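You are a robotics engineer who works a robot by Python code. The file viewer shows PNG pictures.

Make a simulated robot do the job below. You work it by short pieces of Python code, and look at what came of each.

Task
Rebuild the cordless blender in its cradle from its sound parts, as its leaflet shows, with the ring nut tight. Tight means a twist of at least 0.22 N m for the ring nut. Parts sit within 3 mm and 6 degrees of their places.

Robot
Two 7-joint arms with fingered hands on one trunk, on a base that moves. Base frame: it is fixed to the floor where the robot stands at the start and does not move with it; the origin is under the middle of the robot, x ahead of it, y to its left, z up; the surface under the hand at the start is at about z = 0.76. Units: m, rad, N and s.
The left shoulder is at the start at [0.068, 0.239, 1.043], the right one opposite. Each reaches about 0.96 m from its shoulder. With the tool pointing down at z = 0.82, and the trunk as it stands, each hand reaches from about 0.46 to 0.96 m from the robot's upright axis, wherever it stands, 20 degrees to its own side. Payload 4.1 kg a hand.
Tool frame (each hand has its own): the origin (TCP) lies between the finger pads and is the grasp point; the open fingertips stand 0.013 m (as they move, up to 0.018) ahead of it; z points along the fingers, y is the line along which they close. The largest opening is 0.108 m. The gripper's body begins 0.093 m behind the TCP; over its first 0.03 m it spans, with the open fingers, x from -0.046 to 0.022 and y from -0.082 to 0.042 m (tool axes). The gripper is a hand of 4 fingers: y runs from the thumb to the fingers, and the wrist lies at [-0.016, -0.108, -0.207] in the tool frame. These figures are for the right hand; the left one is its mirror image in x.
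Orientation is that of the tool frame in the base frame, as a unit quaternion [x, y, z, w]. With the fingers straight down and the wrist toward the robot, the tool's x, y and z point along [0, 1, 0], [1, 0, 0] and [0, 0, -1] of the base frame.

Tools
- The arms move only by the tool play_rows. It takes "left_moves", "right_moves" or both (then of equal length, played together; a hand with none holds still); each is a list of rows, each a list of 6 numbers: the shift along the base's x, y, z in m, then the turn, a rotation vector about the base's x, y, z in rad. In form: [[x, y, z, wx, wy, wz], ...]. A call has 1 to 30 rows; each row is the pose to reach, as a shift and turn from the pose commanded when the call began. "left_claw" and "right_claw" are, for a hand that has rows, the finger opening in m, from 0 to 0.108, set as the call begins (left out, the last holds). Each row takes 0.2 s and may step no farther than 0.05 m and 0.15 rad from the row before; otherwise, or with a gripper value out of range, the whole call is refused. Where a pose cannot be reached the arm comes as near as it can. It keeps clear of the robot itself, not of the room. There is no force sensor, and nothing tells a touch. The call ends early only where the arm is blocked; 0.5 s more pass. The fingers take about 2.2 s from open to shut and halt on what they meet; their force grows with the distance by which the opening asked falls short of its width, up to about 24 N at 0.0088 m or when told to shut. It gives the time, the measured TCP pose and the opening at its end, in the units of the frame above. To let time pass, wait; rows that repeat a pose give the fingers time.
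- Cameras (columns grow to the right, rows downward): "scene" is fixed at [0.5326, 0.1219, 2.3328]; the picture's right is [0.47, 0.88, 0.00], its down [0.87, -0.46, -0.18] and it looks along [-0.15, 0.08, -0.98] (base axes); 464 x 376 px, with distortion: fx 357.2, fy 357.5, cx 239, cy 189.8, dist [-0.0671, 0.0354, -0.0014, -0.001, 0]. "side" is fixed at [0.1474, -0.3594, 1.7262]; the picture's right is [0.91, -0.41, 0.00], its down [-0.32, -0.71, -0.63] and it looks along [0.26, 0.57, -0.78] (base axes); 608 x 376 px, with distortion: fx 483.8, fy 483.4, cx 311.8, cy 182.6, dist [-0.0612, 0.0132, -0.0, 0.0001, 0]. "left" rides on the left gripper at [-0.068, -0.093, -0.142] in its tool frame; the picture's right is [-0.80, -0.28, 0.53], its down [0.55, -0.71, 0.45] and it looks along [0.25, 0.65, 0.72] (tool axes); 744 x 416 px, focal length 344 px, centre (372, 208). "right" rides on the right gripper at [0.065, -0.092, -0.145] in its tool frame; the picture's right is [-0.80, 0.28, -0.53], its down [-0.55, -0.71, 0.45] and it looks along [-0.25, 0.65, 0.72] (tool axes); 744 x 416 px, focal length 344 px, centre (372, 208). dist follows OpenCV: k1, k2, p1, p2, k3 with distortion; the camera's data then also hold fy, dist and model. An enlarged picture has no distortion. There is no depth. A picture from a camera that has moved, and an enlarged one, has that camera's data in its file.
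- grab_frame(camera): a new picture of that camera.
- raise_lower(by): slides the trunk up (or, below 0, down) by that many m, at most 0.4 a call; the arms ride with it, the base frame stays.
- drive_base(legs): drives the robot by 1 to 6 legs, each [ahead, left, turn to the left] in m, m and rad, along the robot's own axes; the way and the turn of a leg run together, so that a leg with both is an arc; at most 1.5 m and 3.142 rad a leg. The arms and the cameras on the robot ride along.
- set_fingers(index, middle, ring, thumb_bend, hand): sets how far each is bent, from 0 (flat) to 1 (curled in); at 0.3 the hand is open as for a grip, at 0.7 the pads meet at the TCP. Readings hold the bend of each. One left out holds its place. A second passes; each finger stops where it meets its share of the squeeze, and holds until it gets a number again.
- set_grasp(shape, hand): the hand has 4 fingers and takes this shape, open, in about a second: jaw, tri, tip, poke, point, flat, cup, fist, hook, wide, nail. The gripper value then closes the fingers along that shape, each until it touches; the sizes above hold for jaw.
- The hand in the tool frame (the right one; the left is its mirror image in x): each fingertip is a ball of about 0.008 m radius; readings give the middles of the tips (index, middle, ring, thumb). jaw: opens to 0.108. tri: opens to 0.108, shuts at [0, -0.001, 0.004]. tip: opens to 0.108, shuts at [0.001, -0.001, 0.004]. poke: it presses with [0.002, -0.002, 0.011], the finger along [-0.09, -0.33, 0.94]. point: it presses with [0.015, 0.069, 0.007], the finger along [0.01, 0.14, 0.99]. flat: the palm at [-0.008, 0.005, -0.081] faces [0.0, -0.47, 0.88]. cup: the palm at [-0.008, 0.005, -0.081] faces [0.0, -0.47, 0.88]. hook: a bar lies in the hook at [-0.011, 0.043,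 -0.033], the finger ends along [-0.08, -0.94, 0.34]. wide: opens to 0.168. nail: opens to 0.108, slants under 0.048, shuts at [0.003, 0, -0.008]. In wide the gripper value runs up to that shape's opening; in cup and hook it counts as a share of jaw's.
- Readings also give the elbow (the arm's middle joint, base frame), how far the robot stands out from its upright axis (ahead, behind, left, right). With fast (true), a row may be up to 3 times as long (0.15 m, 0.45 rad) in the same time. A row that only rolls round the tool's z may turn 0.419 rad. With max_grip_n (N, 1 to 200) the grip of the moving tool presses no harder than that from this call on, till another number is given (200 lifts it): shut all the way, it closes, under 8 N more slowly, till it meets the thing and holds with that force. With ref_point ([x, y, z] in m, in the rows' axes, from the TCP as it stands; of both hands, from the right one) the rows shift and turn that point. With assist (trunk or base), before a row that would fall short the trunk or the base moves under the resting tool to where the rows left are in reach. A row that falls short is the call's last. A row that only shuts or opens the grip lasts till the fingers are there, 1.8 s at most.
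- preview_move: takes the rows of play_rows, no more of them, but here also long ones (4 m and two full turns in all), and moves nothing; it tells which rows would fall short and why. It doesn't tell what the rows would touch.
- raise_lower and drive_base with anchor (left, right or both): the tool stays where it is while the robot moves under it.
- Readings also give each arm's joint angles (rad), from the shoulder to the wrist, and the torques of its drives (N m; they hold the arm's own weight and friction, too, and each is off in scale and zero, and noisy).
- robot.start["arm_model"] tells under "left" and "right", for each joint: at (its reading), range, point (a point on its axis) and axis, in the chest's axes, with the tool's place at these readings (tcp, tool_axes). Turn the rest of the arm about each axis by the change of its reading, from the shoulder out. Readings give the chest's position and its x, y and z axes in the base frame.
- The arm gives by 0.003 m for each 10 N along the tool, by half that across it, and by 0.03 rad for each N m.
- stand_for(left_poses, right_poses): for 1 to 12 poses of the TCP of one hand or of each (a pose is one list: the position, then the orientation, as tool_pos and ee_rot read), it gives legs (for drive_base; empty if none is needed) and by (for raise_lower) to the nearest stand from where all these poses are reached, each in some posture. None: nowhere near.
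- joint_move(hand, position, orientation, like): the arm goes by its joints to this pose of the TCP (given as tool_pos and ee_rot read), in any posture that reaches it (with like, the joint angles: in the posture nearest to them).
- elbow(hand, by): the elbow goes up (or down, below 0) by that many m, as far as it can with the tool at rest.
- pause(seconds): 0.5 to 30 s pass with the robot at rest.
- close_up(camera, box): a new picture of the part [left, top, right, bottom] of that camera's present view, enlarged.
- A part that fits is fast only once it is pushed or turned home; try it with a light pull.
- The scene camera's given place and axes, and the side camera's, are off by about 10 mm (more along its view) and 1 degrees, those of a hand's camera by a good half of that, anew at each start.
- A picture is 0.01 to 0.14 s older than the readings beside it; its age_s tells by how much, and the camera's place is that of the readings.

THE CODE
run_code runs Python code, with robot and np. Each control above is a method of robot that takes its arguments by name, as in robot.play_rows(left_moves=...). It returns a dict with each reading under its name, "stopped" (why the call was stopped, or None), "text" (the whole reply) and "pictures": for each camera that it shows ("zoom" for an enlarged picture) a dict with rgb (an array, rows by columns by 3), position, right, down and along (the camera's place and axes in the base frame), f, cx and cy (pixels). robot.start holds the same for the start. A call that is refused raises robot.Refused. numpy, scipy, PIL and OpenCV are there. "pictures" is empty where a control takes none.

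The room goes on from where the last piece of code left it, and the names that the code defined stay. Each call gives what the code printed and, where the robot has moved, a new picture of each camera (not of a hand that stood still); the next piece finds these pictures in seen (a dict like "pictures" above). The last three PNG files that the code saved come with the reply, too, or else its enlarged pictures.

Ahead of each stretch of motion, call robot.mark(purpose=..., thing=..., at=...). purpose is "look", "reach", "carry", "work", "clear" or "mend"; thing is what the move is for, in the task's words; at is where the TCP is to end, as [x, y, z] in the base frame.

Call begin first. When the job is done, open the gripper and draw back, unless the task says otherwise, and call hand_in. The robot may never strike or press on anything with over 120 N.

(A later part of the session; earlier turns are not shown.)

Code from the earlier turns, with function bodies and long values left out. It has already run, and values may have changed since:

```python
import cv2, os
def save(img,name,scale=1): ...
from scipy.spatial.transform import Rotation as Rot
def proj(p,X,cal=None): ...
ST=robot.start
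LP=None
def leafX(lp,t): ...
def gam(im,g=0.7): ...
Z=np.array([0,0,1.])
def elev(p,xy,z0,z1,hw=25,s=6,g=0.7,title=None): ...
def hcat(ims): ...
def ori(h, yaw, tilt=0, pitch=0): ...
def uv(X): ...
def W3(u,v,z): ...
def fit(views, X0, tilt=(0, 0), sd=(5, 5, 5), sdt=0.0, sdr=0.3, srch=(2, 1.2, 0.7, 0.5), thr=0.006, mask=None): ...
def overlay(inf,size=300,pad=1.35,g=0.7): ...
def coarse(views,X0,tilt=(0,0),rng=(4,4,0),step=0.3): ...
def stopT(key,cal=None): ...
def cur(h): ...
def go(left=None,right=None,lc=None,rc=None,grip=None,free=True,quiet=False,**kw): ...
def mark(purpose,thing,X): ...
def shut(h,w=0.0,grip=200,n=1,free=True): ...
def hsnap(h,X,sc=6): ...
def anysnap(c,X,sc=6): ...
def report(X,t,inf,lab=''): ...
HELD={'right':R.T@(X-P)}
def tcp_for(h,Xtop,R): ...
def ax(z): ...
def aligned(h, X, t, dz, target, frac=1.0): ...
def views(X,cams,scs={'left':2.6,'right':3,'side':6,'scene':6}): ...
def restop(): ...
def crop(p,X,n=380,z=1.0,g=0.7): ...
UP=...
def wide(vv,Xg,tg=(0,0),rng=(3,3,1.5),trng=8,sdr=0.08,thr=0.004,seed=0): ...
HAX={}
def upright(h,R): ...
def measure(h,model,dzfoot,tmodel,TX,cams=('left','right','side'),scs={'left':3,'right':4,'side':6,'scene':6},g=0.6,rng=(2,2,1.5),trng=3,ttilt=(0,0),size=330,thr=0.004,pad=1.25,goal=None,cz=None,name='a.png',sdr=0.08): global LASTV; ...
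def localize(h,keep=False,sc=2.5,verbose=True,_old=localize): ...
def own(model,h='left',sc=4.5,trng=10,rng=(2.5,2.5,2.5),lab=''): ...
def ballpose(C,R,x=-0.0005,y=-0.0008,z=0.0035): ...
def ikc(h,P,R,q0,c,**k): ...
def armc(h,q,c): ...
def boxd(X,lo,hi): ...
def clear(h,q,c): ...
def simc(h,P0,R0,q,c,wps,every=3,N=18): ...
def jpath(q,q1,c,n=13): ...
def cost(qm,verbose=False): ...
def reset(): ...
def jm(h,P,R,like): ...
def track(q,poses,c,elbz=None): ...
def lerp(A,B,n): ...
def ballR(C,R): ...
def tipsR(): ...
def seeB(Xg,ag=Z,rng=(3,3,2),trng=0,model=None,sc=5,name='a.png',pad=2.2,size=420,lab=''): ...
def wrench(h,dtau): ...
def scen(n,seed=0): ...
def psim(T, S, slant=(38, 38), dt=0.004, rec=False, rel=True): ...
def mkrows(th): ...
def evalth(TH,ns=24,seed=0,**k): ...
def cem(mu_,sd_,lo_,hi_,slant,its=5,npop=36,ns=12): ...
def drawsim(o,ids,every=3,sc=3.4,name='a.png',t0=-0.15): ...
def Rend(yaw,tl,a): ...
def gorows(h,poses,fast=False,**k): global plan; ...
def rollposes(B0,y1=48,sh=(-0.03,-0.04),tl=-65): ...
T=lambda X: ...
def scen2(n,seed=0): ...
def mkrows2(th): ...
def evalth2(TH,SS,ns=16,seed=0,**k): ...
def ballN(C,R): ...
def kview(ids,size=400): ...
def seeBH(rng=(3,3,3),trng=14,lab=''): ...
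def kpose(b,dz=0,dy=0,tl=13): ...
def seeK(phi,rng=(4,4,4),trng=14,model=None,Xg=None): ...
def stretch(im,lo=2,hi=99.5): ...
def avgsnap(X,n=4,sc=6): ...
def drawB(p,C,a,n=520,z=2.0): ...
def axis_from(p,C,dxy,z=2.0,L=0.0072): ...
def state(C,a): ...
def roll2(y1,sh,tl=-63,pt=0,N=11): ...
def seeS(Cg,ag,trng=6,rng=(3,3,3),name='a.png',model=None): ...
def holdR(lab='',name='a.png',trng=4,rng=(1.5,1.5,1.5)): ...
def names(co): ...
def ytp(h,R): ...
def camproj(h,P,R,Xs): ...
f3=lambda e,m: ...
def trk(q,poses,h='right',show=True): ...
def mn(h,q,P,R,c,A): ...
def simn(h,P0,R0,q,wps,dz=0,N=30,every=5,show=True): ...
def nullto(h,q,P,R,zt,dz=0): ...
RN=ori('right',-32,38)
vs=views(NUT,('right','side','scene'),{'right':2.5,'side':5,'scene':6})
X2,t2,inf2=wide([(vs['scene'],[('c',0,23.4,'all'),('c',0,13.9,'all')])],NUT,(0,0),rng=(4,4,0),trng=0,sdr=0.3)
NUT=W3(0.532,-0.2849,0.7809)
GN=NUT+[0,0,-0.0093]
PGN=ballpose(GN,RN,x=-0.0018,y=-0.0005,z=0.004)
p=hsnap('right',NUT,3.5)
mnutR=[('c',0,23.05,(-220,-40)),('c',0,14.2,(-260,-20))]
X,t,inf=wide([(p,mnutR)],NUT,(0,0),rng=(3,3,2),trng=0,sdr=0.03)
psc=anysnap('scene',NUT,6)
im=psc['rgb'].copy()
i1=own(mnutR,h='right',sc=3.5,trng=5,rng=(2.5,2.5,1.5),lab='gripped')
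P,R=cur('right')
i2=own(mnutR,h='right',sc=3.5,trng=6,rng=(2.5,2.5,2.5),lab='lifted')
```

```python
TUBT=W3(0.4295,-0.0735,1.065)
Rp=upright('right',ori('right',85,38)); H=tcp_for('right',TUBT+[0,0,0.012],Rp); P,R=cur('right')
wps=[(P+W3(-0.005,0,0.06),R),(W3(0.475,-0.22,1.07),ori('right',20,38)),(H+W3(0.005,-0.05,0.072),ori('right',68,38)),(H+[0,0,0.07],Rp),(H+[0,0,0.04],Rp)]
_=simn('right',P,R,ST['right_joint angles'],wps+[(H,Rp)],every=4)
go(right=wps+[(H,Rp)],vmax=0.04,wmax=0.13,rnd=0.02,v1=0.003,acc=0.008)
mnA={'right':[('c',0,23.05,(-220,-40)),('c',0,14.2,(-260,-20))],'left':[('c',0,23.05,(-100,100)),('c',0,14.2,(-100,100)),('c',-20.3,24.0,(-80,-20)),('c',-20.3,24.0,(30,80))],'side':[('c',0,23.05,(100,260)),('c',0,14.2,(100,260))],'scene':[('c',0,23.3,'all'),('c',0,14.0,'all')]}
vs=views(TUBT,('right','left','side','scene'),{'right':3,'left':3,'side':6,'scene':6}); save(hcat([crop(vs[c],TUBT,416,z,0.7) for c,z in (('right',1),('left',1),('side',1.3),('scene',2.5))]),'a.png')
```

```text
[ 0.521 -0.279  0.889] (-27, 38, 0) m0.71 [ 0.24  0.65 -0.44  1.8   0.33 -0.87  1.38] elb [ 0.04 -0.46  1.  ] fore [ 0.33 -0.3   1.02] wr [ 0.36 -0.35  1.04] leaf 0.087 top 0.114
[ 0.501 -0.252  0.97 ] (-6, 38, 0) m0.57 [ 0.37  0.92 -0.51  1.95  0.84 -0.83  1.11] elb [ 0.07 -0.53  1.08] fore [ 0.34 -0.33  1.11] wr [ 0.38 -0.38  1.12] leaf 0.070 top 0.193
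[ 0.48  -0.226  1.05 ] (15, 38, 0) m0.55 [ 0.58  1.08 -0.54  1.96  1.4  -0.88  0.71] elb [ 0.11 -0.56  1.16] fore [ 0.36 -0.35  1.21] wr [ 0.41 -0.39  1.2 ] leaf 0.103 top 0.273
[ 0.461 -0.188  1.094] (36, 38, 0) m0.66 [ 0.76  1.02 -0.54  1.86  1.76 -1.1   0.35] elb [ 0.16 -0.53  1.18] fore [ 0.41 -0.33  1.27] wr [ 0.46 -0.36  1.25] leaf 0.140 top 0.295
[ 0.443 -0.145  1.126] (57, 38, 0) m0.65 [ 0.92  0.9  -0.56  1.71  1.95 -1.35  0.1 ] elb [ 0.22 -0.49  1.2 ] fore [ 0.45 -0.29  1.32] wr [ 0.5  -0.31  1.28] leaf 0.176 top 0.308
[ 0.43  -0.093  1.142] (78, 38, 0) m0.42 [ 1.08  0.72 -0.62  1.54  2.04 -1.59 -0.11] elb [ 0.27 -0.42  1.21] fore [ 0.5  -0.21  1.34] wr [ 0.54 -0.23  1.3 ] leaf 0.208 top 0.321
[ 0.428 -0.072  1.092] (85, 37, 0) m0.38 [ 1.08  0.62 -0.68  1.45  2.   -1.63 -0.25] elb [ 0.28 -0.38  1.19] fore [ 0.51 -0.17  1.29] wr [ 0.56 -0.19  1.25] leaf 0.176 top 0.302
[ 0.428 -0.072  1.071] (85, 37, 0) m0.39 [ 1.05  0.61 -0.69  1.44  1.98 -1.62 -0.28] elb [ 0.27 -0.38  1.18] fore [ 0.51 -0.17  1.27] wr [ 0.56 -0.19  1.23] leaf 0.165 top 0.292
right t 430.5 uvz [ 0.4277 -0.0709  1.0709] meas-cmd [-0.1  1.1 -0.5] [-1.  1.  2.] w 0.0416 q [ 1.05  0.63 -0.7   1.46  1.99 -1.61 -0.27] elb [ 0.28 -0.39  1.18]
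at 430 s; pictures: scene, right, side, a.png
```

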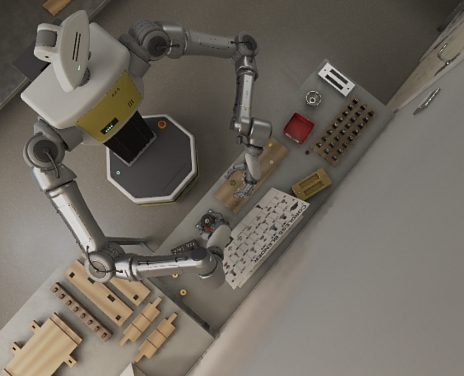

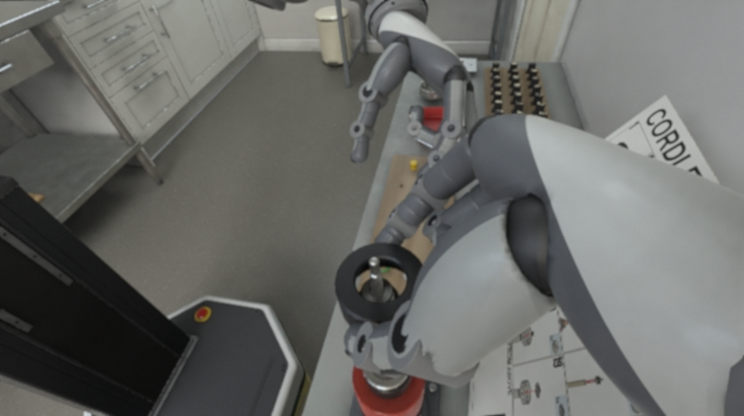

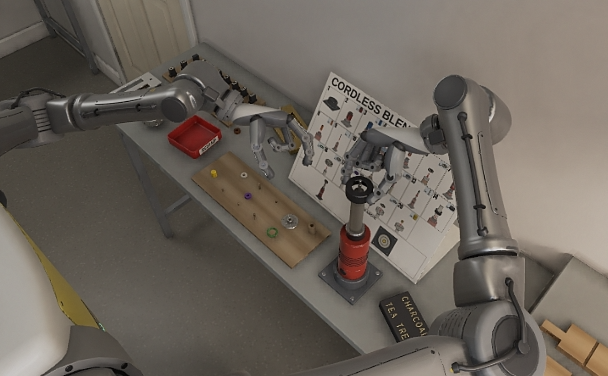

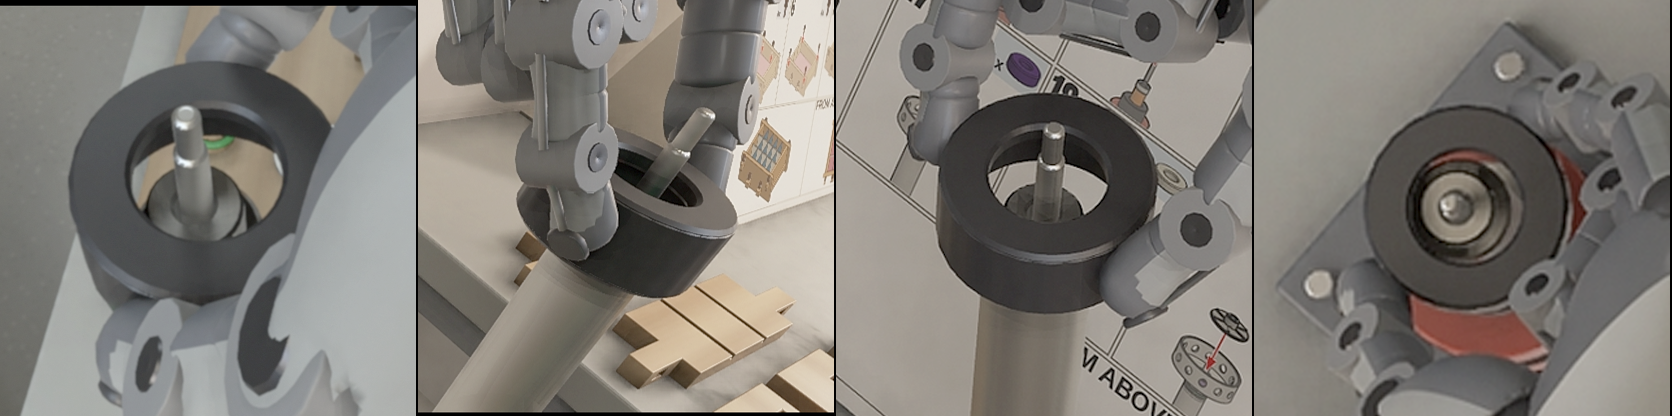

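```python
mnA={'right':[('c',0,23.05,(-220,-40)),('c',0,14.2,(-260,-20))],'left':[('c',0,23.05,(0,150)),('c',0,14.2,(0,170)),('c',-20.3,24.0,(0,80))],'side':[('c',0,23.05,(-150,30)),('c',0,14.2,'all'),('c',-20.3,24.0,(-80,20))],'scene':[('c',0,23.3,(60,300)),('c',0,14.0,'all')]}
mtT={'right':[('c',0,8.9,(100,260))],'left':[('s',-60,-18,12.5)],'side':[('s',-70,-35,12.45)],'scene':[('c',0,8.6,'all')]}
X,t=measure('right',mnA,-0.002,mtT,TUBT,cams=('right','left','side','scene'),scs={'right':3,'left':2.6,'side':6,'scene':6},trng=3,rng=(3,3,2),size=420,cz=1.06)
```

```text
lock right [-1.  -0.9 -0. ] 0.77;  lock left [-1.4 -0.2 -0. ] 0.87;  lock side [-0.   0.2  0. ] 0.79;  lock scene [-1.2 -0.8 -0. ] 1.0;
held uvz [ 0.4319 -0.0718  1.0762] tilt deg uv [-0.3  -0.04] [('right', 0.86, [-0.0, -0.08]), ('left', 0.91, [-0.03, -0.1, -0.07]), ('side', 0.24, [0.02, -0.13, 0.1]), ('scene', 0.61, [0.29, -0.04])]
FOOT - TARGET mm [2.38 1.66 9.22]  vs guess [1.1 0.9 0.6] [-0.4 -0.3]
at 430 s; pictures: a.png
```

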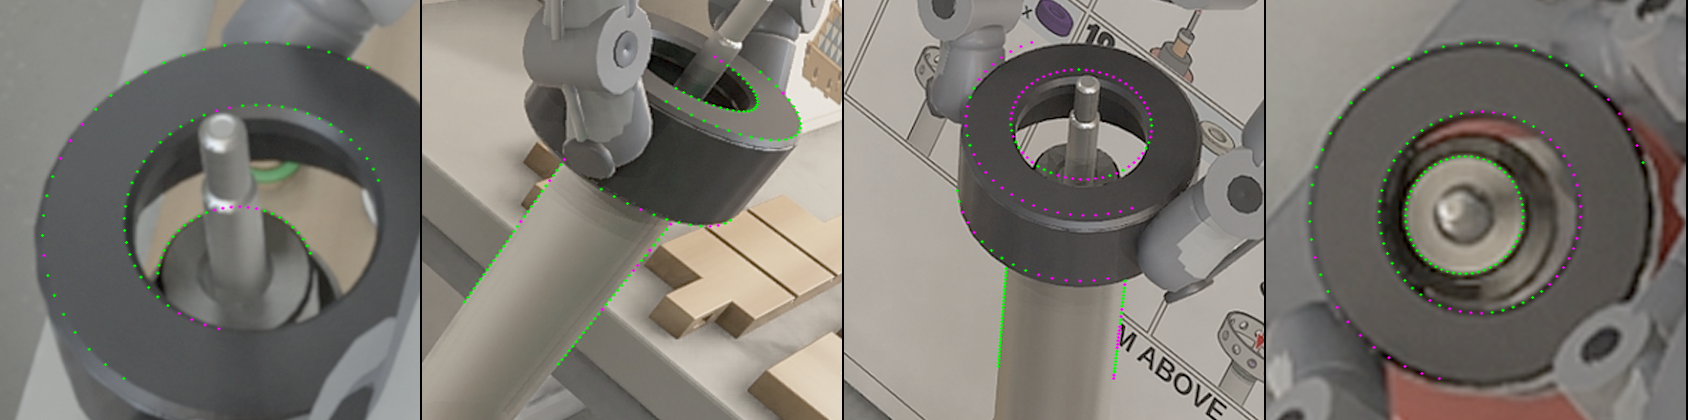

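```python
Pn,Rn=aligned('right',X,t,-0.003,np.array([TUBT[0],TUBT[1],1.062]),0.7)
P,R=cur('right'); print((uv(Pn-P)*1e3).round(1))
zs=[1.067,1.063,1.059,1.055,1.051,1.046,1.039,1.030,1.019,1.007,0.996,0.987,0.980,0.976,0.974]
poses=[(Pn+[0,0,z-1.062],Rn) for z in zs]
gorows('right',poses,free=False); tipsR()
i1=own(mnutR,h='right',sc=3.2,trng=6,rng=(2.5,2.5,2.5),lab='down')
vs=views(ax(0.96),('left','side'),{'left':3,'side':6}); save(hcat([overlay(i1,416,1.5,0.5)]+[crop(vs[c],ax(0.96),416,z,0.6) for c,z in (('left',1),('side',1.3))]),'a.png')
```

```text
[ -2.4  -1.7 -11.2]
right t 434.0 uvz [ 0.4254 -0.0726  0.9717] meas-cmd [-0.3 -1.6  0.8] [ 1. -3. -0.] w 0.0416 q [ 0.95  0.56 -0.74  1.36  1.89 -1.57 -0.43] elb [ 0.26 -0.37  1.14]
   tips [0.001, 0.0262, 0.0043] [-0.0033, -0.0306, 0.0031] dist 0.0568 w 0.0416 bend [0.56, 1.0, 1.0, 0.55]
down t 434.0 in hand mm [ 2.02 -1.25 -5.94] axis [ 0.594 -0.01  -0.805] inl 0.46 [-0.   -0.01]
at 434 s; pictures: scene, right, side, a.png
```

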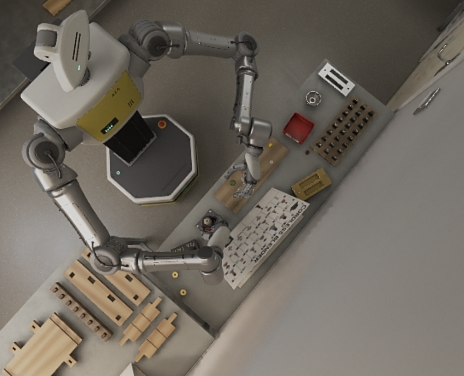

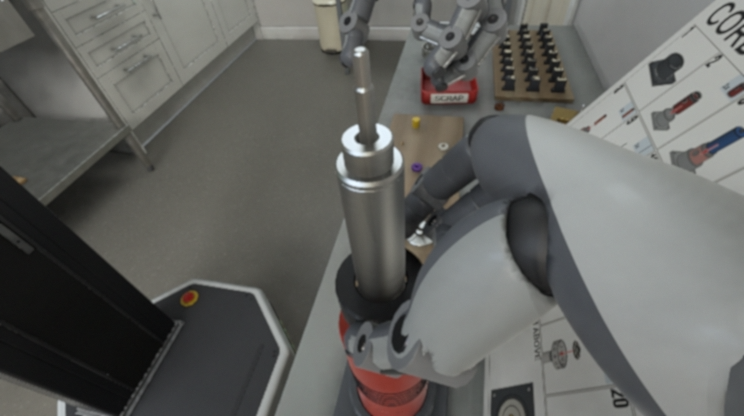

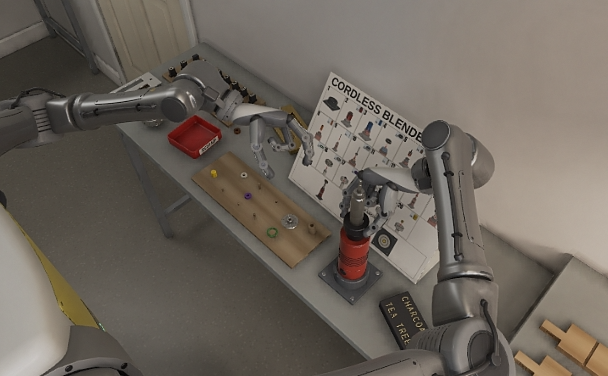

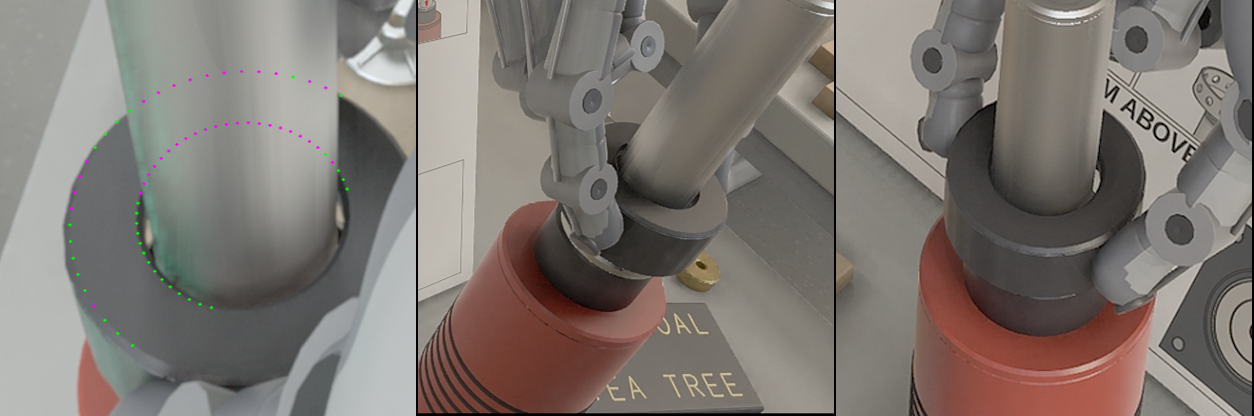

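```python
mnB={'right':[('c',0,23.05,(-140,-40)),('c',0,14.2,(-100,60))],'left':[('c',0,23.05,(0,120)),('c',0,14.2,(-10,90)),('c',-20.3,24.0,(0,80))],'side':[('c',0,23.05,(-140,30)),('c',0,14.2,(-100,100)),('c',-20.3,24.0,(-80,20))]}
mnk={'right':None,'left':[('c',-18,18.7,(-80,60)),('s',-16,-9,18.8,(-1,)),('c',-19.5,29.3,(-120,80))],'side':[('c',-18,18.7,(-80,30)),('c',-19.5,29.3,(-110,20))]}
X,t=measure('right',mnB,-0.021,mnk,UP,cams=('right','left','side'),scs={'right':3,'left':3,'side':6},trng=2,rng=(2,2,2),size=420,cz=0.955)
print(uv(UP))
save(hcat([elev(LASTV['left'],UP,0.90,1.0,hw=36,s=6,g=0.55),elev(LASTV['side'],UP,0.90,1.0,hw=36,s=6,g=0.55)]),'b.png')
```

```text
lock left [ 0.4 -0.5  0.4] 0.84;  lock side [0.2 0.3 0.1] 0.85;
held uvz [ 0.4284 -0.0749  0.9777] tilt deg uv [-0.34  0.41] [('right', 0.88, [-0.06, -0.07]), ('left', 0.8, [0.17, 0.12, 0.06]), ('side', 0.75, [0.02, -0.18, -0.06])]
FOOT - TARGET mm [-0.86  0.03  8.27]  vs guess [-0.2  0.2 -0.6] [-1.6  0.1]
[ 0.4294 -0.0751  0.9484]
at 434 s; pictures: a.png, b.png
```

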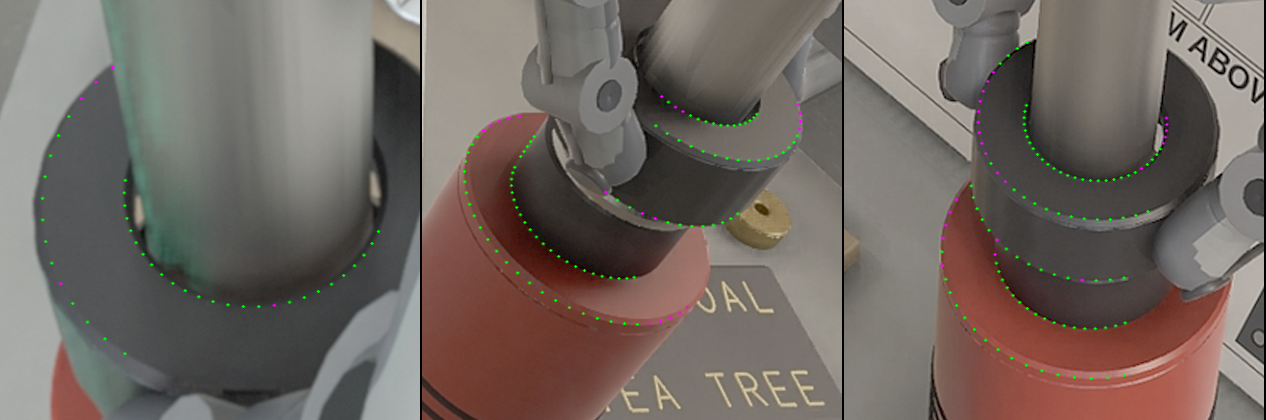

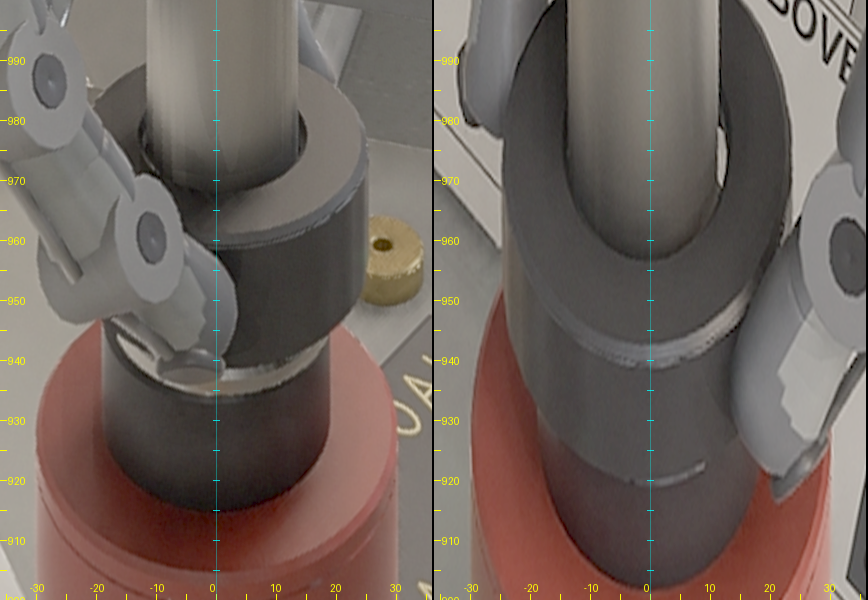

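```python
def nutz(lab='',name='a.png',guess=None,cams=('left','side'),mods=None,rng=(1.5,1.5,3)):
    Xg=guess if guess is not None else NUTP
    vs=views(Xg+[0,0,-0.01],cams,{'right':3,'left':3,'side':6,'scene':6}); m=mods or mnB
    X,t,inf=wide([(vs[c],m[c]) for c in cams],Xg,(0,0),rng=rng,trng=2,sdr=0.05); report(X,t,inf,lab+' nut')
    if name: save(hcat([overlay(i,420,1.6,0.55) for i in inf]),name)
    global LASTV; LASTV=vs
    return X,t
P,R=cur('right'); d=W3(0.0007,0,0)
gorows('right',[(P+d+[0,0,-z],R) for z in (0.002,0.0045,0.007,0.009,0.0105,0.0115)],free=False); tipsR(); print(ST['right_joint torques'])
NUTP,t=nutz('set',guess=X+[0,0,-0.0105],cams=('right','left','side'))
```

```text
right t 435.7 uvz [ 0.4261 -0.0726  0.9602] meas-cmd [-1.  -1.5  0.2] [ 0. -3. -0.] w 0.0413 q [ 0.94  0.55 -0.75  1.35  1.88 -1.56 -0.45] elb [ 0.25 -0.37  1.13]
   tips [0.001, 0.0262, 0.0043] [-0.0033, -0.0306, 0.0031] dist 0.0568 w 0.0413 bend [0.56, 1.0, 1.0, 0.55]
[21.0, 6.96, 8.27, 5.58, 0.33, 0.1, -0.11]
set nut uvz [ 0.4285 -0.075   0.9661] tilt deg uv [-0.11  0.86] [('right', 0.45, [0.03, -0.04]), ('left', 0.86, [0.03, -0.0, 0.04]), ('side', 0.55, [0.01, -0.04, -0.04])]
at 436 s; pictures: scene, right, side, a.png
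```

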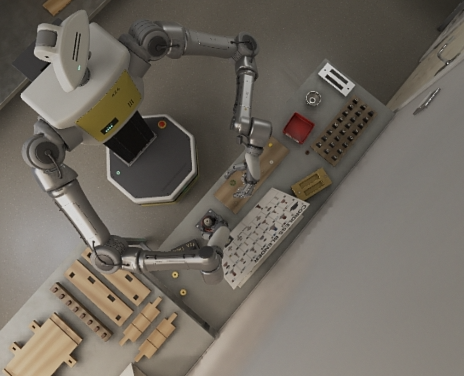

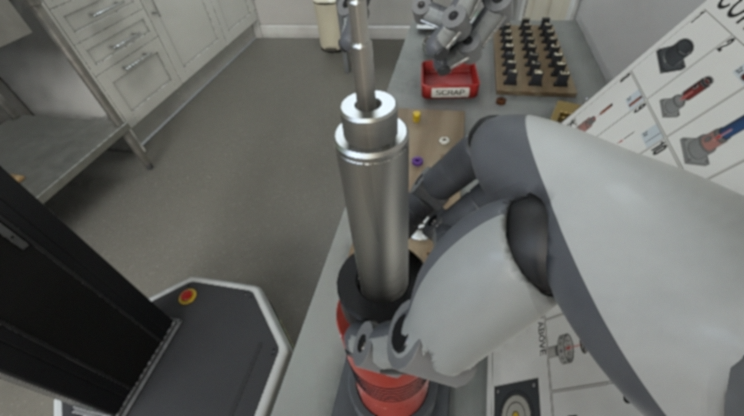

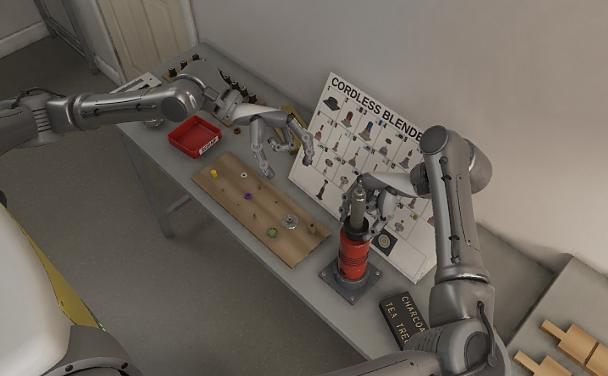

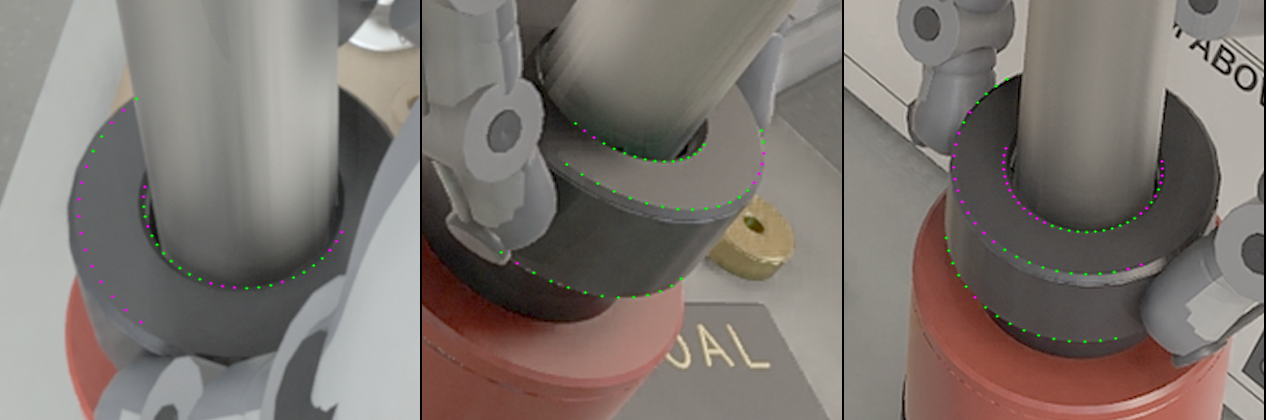

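```python
P,R=cur('right'); d=W3(0.0004,0,0)
gorows('right',[(P+d+[0,0,-z],R) for z in (0.002,0.004,0.0058,0.007,0.0078)],free=False); tipsR(); print(ST['right_joint torques'])
NUTP,t=nutz('set',guess=NUTP+[0,0,-0.0065],cams=('right','left','side'))
```

```text
right t 437.2 uvz [ 0.4265 -0.0726  0.9524] meas-cmd [-0.9 -1.1  4.9] [ 2. -3. -2.] w 0.0424 q [ 0.94  0.54 -0.75  1.33  1.87 -1.56 -0.46] elb [ 0.26 -0.37  1.13]
   tips [0.001, 0.0262, 0.0043] [-0.0033, -0.0306, 0.0031] dist 0.0568 w 0.0424 bend [0.57, 1.0, 1.0, 0.53]
[17.61, 6.09, 4.59, 2.94, -0.67, 0.31, -0.42]
set nut uvz [ 0.4284 -0.0753  0.9632] tilt deg uv [ 0.03 -0.7 ] [('right', 0.21, [0.03, 0.03]), ('left', 0.96, [0.01, -0.04, -0.03]), ('side', 0.45, [0.07, -0.05, 0.0])]
at 437 s; pictures: scene, right, side, a.png
```

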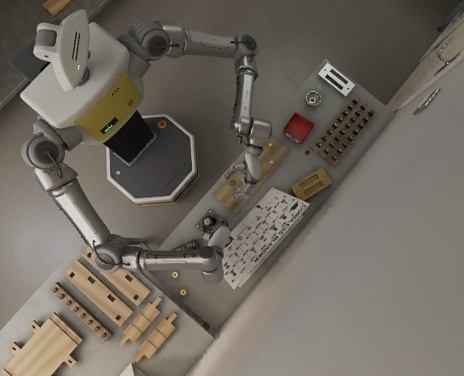

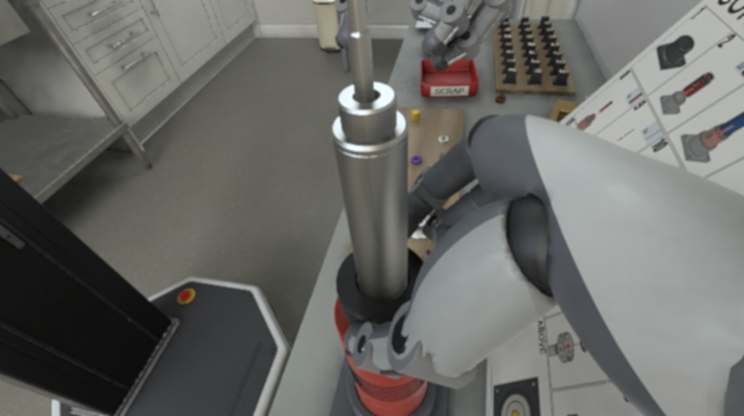

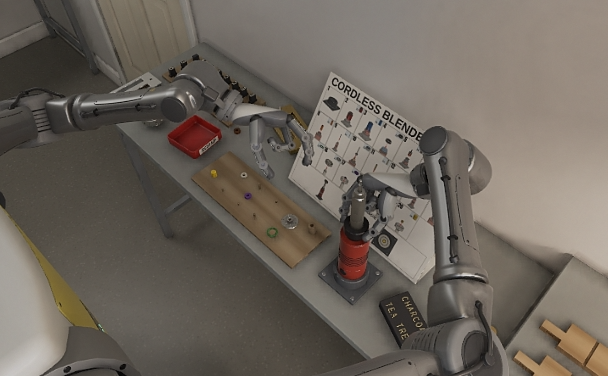

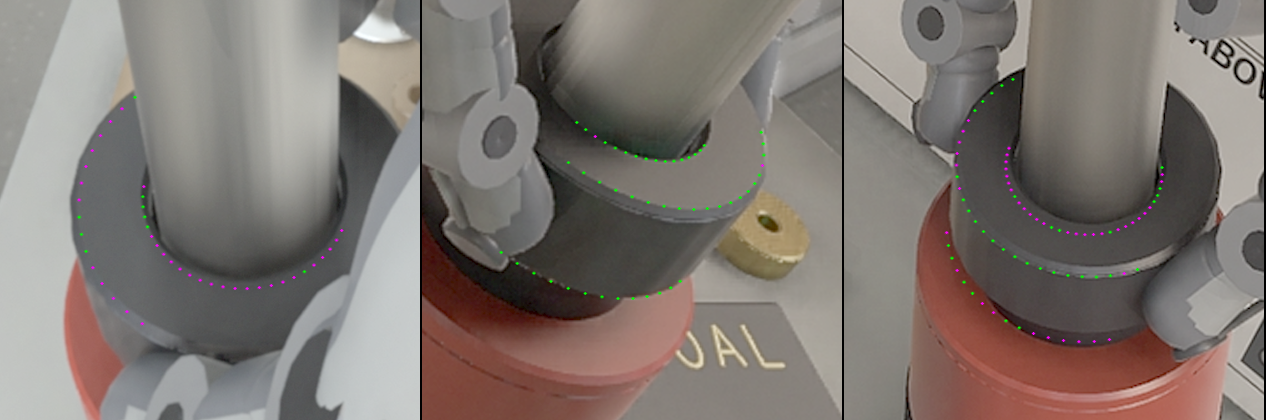

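```python
HN=np.array([0.002,-0.0013,-0.0057]); AXN=W3(0.429,-0.075,0)
def Rz_(a): return Rot.from_rotvec([0,0,a]).as_matrix()
def stroke(deg,z0,z1,n=None,blend=1.0,lead=0,Hn=None,**k):
    # turn the right hand about the nut's axis; z0,z1: commanded height of the nut's top at start and end
    Hn=HN if Hn is None else Hn
    P,R=cur('right'); C=P+R@Hn; n=n or int(np.ceil(abs(np.radians(deg))/0.115))
    s=np.linspace(0,1,n+1)[1:]; s=0.55*s+0.45*(s*s*(3-2*s)); poses=[]
    for i,x in enumerate(s):
        Rn=Rz_(np.radians(deg)*x)@R; c=C+(AXN-C)*x*blend; w=min(1,(i+1)/3); c[2]=(1-w)*C[2]+w*(z0+(z1-z0)*x); poses.append((c-Rn@Hn,Rn))
    r=gorows('right',[(P,R)]*lead+poses,free=False,**k); tipsR(); print('   tq',ST['right_joint torques'],ytp('right',cur('right')[1]),r['stopped']); return r
P,R=cur('right'); print(uv(P+R@HN))
mark('work','ring nut',ax(0.952))
REF0={c:anysnap(c,ax(0.88),s) for c,s in (('left',2.5),('side',5))}
stroke(-100,0.9612,0.9602,rc=0.0,grip=12)
vs=views(ax(0.955),('right','left','side'),{'right':3,'left':3,'side':6}); save(hcat([crop(vs[c],ax(0.955),416,z,0.6) for c,z in (('right',1),('left',1),('side',1.3))]),'a.png')
save(hcat([gam(REF0['left']['rgb'],0.6),gam(anysnap('left',ax(0.88),2.5)['rgb'],0.6)]),'b.png')
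```

```text
[ 0.4282 -0.074   0.9581]
right t 440.9 uvz [ 0.4307 -0.0735  0.9545] meas-cmd [ 1.3 -0.2  2.6] [-1. -5. -1.] w 0.0417 q [ 0.29  0.47 -0.66  2.15  0.15 -1.24  1.46] elb [ 0.06 -0.39  0.97]
   tips [-0.0002, 0.0261, 0.0042] [-0.0033, -0.0306, 0.0031] dist 0.0567 w 0.0417 bend [0.57, 1.0, 1.0, 0.54]
   tq [10.53, 4.69, 3.96, 6.19, -0.68, -0.17, -0.34] (-15, 38, 0) None
at 441 s; pictures: scene, right, side, a.png, b.png
```

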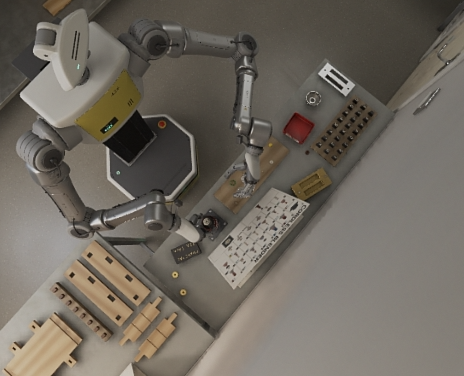

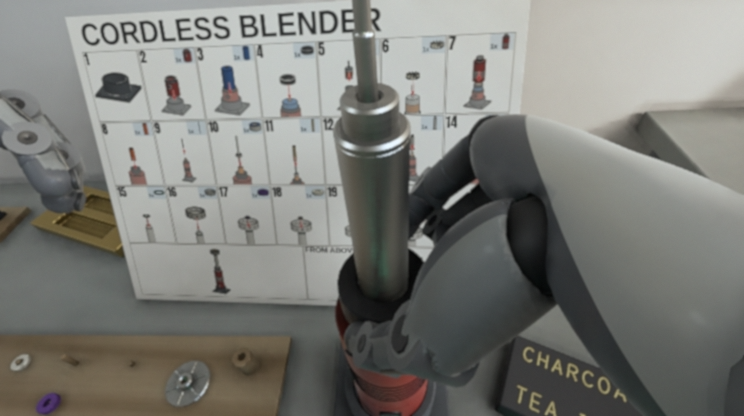

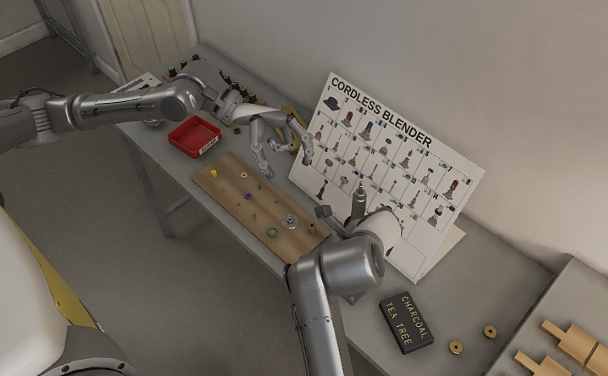

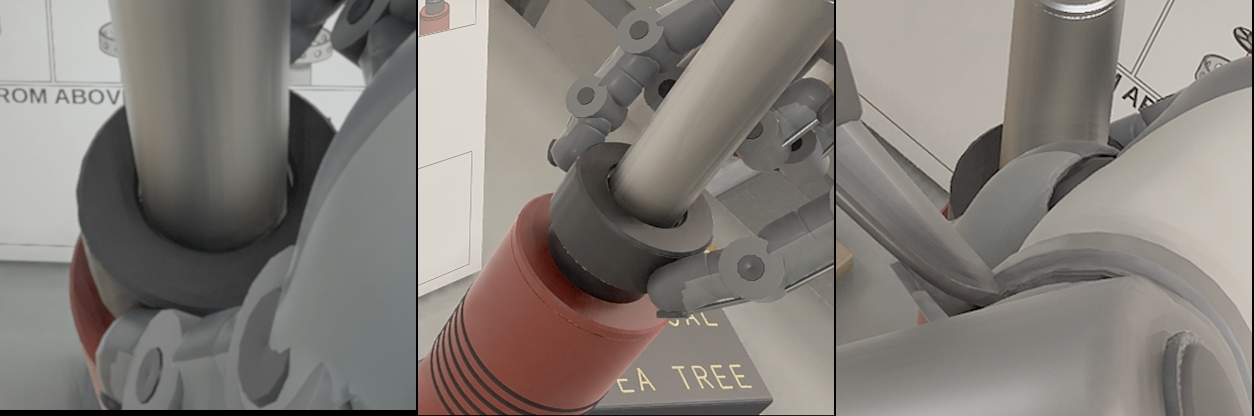

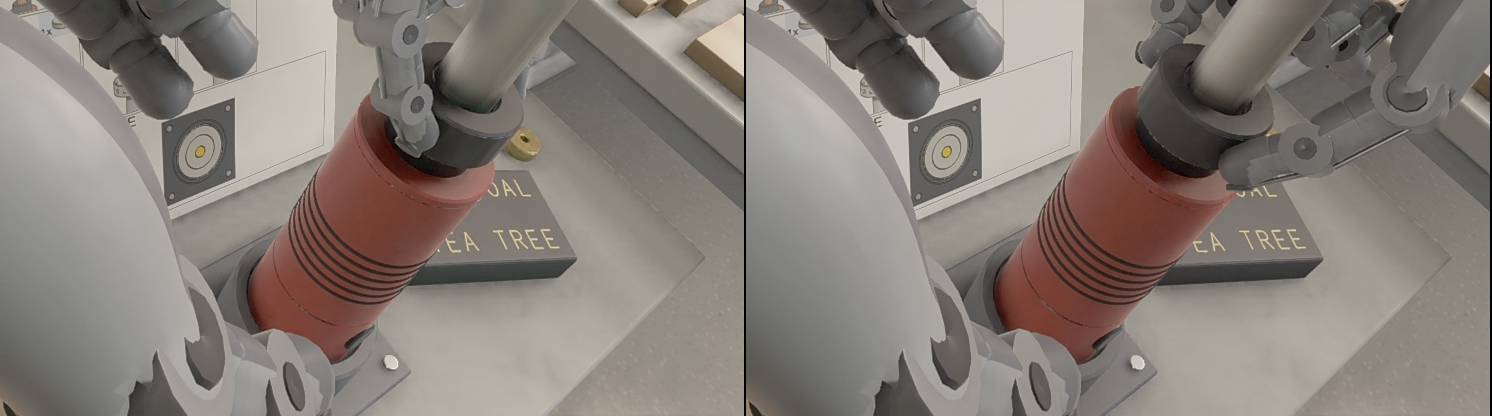

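```python
mhs=[('c',-19.5,29.3,(-110,30)),('s',-45,-24,30.0),('c',-18,18.7,(-70,30))]
mnl=[('c',0,23.15,(-120,20)),('c',0,14.3,(-70,40)),('c',-20.3,24.05,(-80,10))]
def gap(zg,name='a.png',m=None,p=None,mh=None):
    p=p or anysnap('left',ax(0.94),3.5)
    Xh,t,ih=fit([(p,mh or mhs)],UP,sd=(1.5,1.5,0.05),srch=(1.5,0.8,0.5,0.4),sdr=0.05,thr=0.004)
    Xg=np.array([Xh[0],Xh[1],zg]); Xg=coarse([(p,m or mnl)],Xg,rng=(0,0,3),step=0.2)
    X,t,inn=fit([(p,m or mnl)],Xg,sd=(0.3,0.3,2),srch=(0.8,0.5,0.4),sdr=0.05,thr=0.003)
    print('t',ST['t'],'housing',uv(Xh),'%.2f'%ih[0]['frac'],'nut',uv(X),'%.2f'%inn[0]['frac'],'top z %.2f mm'%(X[2]*1e3))
    i=dict(inn[0]); i['u']=np.vstack([i['u'],ih[0]['u']]); i['inl']=np.r_[i['inl'],ih[0]['inl']]
    if name: save(overlay(i,480,1.2,0.55),name)
    return X
X=gap(0.9625)
```

```text
t 440.9 housing [ 0.4303 -0.0751  0.9484] 0.18 nut [ 0.43   -0.0752  0.9626] 0.38 top z 962.65 mm
at 441 s; pictures: a.png
```

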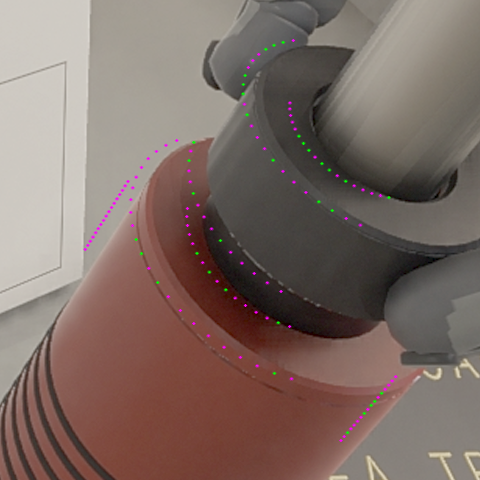

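```python
def gap(zg,name='a.png',m=None,p=None,mh=None):
    if p is None: localize('left',verbose=False); p=anysnap('left',ax(0.94),3.5)
    Xh,t,ih=wide([(p,mh or mhs)],UP,(0,0),rng=(4,4,0),trng=0,sdr=0.05)
    Xg=np.array([Xh[0],Xh[1],zg]); Xg=coarse([(p,m or mnl)],Xg,rng=(0,0,3),step=0.2)
    X,t,inn=fit([(p,m or mnl)],Xg,sd=(0.3,0.3,2),srch=(0.8,0.5,0.4),sdr=0.05,thr=0.003)
    print('t',ST['t'],'housing',uv(Xh),'%.2f'%ih[0]['frac'],'nut',uv(X),'%.2f'%inn[0]['frac'],'top z %.2f mm'%(X[2]*1e3))
    i=dict(inn[0]); i['u']=np.vstack([i['u'],ih[0]['u']]); i['inl']=np.r_[i['inl'],ih[0]['inl']]
    if name: save(overlay(i,480,1.2,0.55),name)
    return X
X=gap(0.9625)
```

```text
t 440.9 housing [ 0.4285 -0.0776  0.9484] 0.77 nut [ 0.4284 -0.0775  0.9636] 0.66 top z 963.62 mm
at 441 s; pictures: a.png
```

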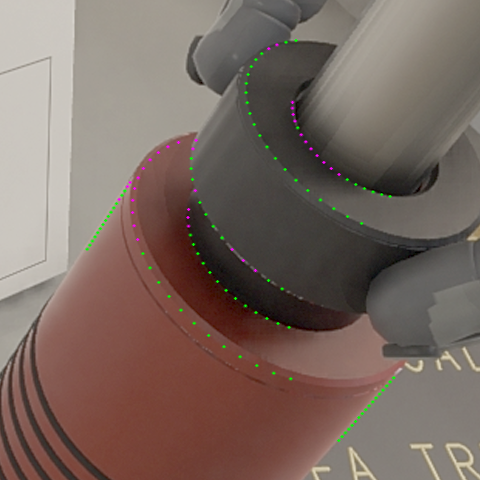

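```python
X0=gap(0.9625,name='b.png',p=REF0['left'],m=[('c',0,23.15,(0,120)),('c',0,14.3,(-10,90)),('c',-20.3,24.05,(0,80))],mh=[('c',-19.5,29.3,(-110,60)),('s',-45,-24,30.0),('c',-18,18.7,(-10,60))])
Xc=leafX(LP,[(365,880)])[0]; q=hsnap('right',Xc,6); q2=anysnap('side',Xc,6)
Xd=leafX(LP,[(1400,480)])[0]; q3=anysnap('left',Xd,6)
save(hcat([crop(q,Xc,700,2.6,0.8),crop(q2,Xc,700,3.5,0.8),crop(q3,Xd,700,2.5,0.7)]),'a.png')
```

```text
t 440.9 housing [ 0.4288 -0.0772  0.9484] 0.64 nut [ 0.4289 -0.0771  0.962 ] 0.90 top z 962.03 mm
at 441 s; pictures: b.png
```

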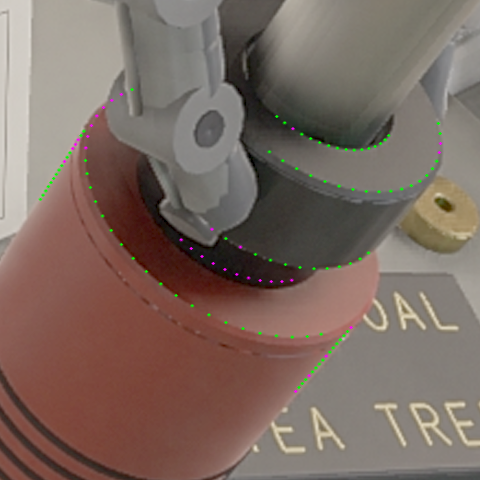

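```python
save(hcat([crop(q,Xc,500,2.2,0.8),crop(q2,Xc,500,3.0,0.8),crop(q3,Xd,500,2.0,0.7)]),'c.png')
pl=anysnap('left',ax(0.95),3.5)
save(hcat([elev(REF0['left'],UP,0.90,1.0,hw=36,s=6,g=0.55),elev(pl,UP,0.90,1.0,hw=36,s=6,g=0.55)]),'d.png')
```

```text
at 441 s; pictures: c.png, d.png
```

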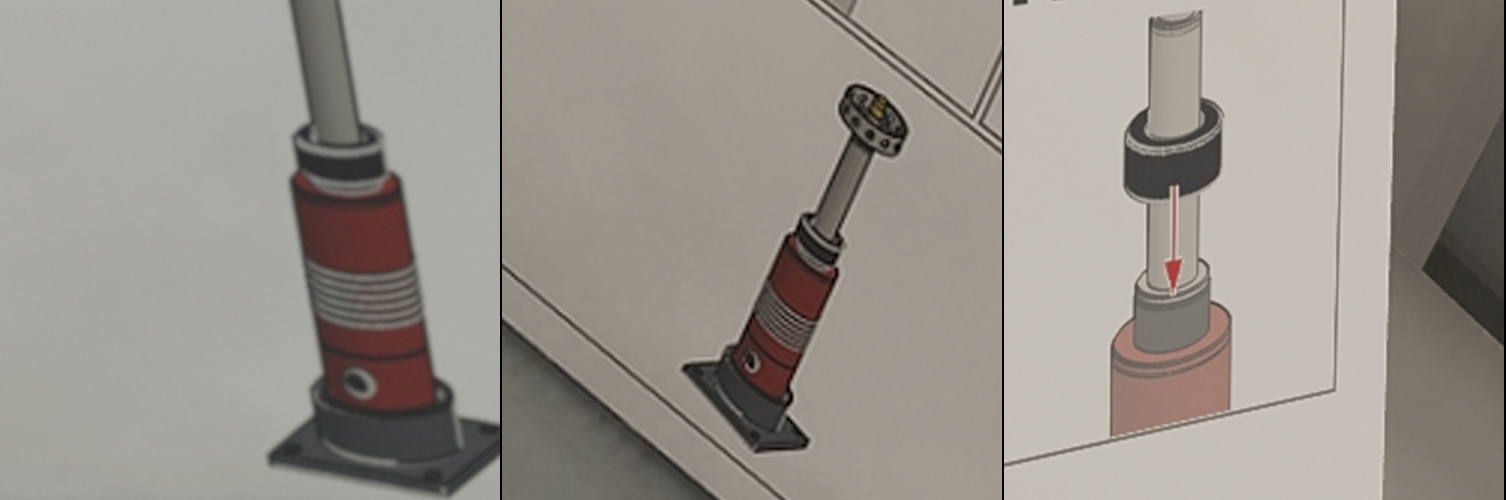

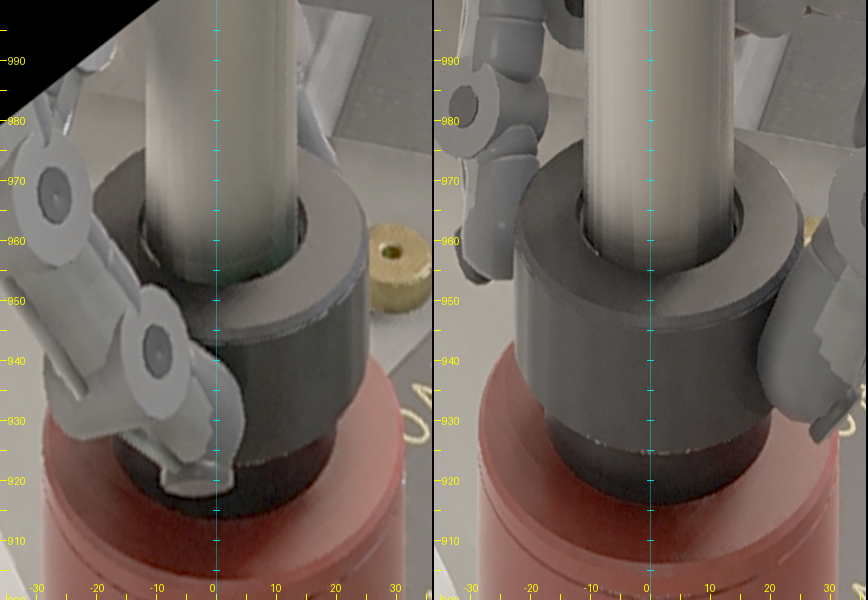

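```python
localize('right'); P,R=stopT(('right',ST['t'])); print('true nut by hand',uv(P+R@HN))
pr=hsnap('right',ax(1.0),1.6)
Xt,tt,inf=wide([(pr,[('s',-95,-16,12.5),('c',0,8.9,(100,260)),('s',3,16,2.95)])],TUBT,(0,0),rng=(4,4,2),trng=1.5); report(Xt,tt,inf,'tube')
def back(deg,z,w=0.061,n=None):
    P,R=cur('right'); C=P+R@HN; n=n or int(np.ceil(abs(np.radians(deg))/0.125))
    s=np.linspace(0,1,n+1)[1:]; s=0.7*s+0.3*(s*s*(3-2*s)); poses=[]
    for i,x in enumerate(s):
        Rn=Rz_(np.radians(deg)*x)@R; c=C+(AXN-C)*x; c[2]=C[2]+(z-C[2])*min(1,2*x); poses.append((c-Rn@HN,Rn))
    return gorows('right',[(P,R)]+poses,rc=w,free=False)
back(103,0.9632); tipsR()
X=gap(0.9625,m=[('c',0,23.15,(0,120)),('c',0,14.3,(-10,90)),('c',-20.3,24.05,(0,80))],mh=[('c',-19.5,29.3,(-110,60)),('s',-45,-24,30.0),('c',-18,18.7,(0,60))])
P,R=stopT(('right',ST['t'])); pr=hsnap('right',ax(0.96),3)
Xr,tr,inf=wide([(pr,mnB['right'])],NUTP,(0,0),rng=(4,4,0),trng=0); print('nut in hand',(R.T@(Xr-P)*1e3).round(1),HN*1e3); save(overlay(inf[0],400,1.7,0.55),'b.png')
```

```text
localize right 172 d uvz mm [-1.5  0.1 -0. ] [-0.7 -0.3 -0.3] rms 0.14
true nut by hand [ 0.4288 -0.0751  0.9628]
tube uvz [ 0.4302 -0.0768  1.0646] tilt deg uv [ 2.37 -0.13] [('right', 0.52, [-0.02, 0.0, 0.0])]
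right t 445.6 uvz [ 0.4271 -0.0737  0.9575] meas-cmd [-1.9 -0.2  0.9] [ 1. -3. -2.] w 0.063 q [ 0.97  0.55 -0.81  1.3   1.92 -1.57 -0.51] elb [ 0.26 -0.37  1.14]
   tips [0.0001, 0.0381, 0.0036] [-0.0035, -0.0387, 0.0037] dist 0.0768 w 0.063 bend [0.47, 0.93, 0.95, 0.45]
t 445.6 housing [ 0.429  -0.0759  0.9484] 0.82 nut [ 0.4295 -0.0758  0.9632] 0.92 top z 963.18 mm
nut in hand [ 0.7 -0.3 -5.5] [ 2.  -1.3 -5.7]
at 446 s; pictures: scene, right, side, a.png, b.png
```

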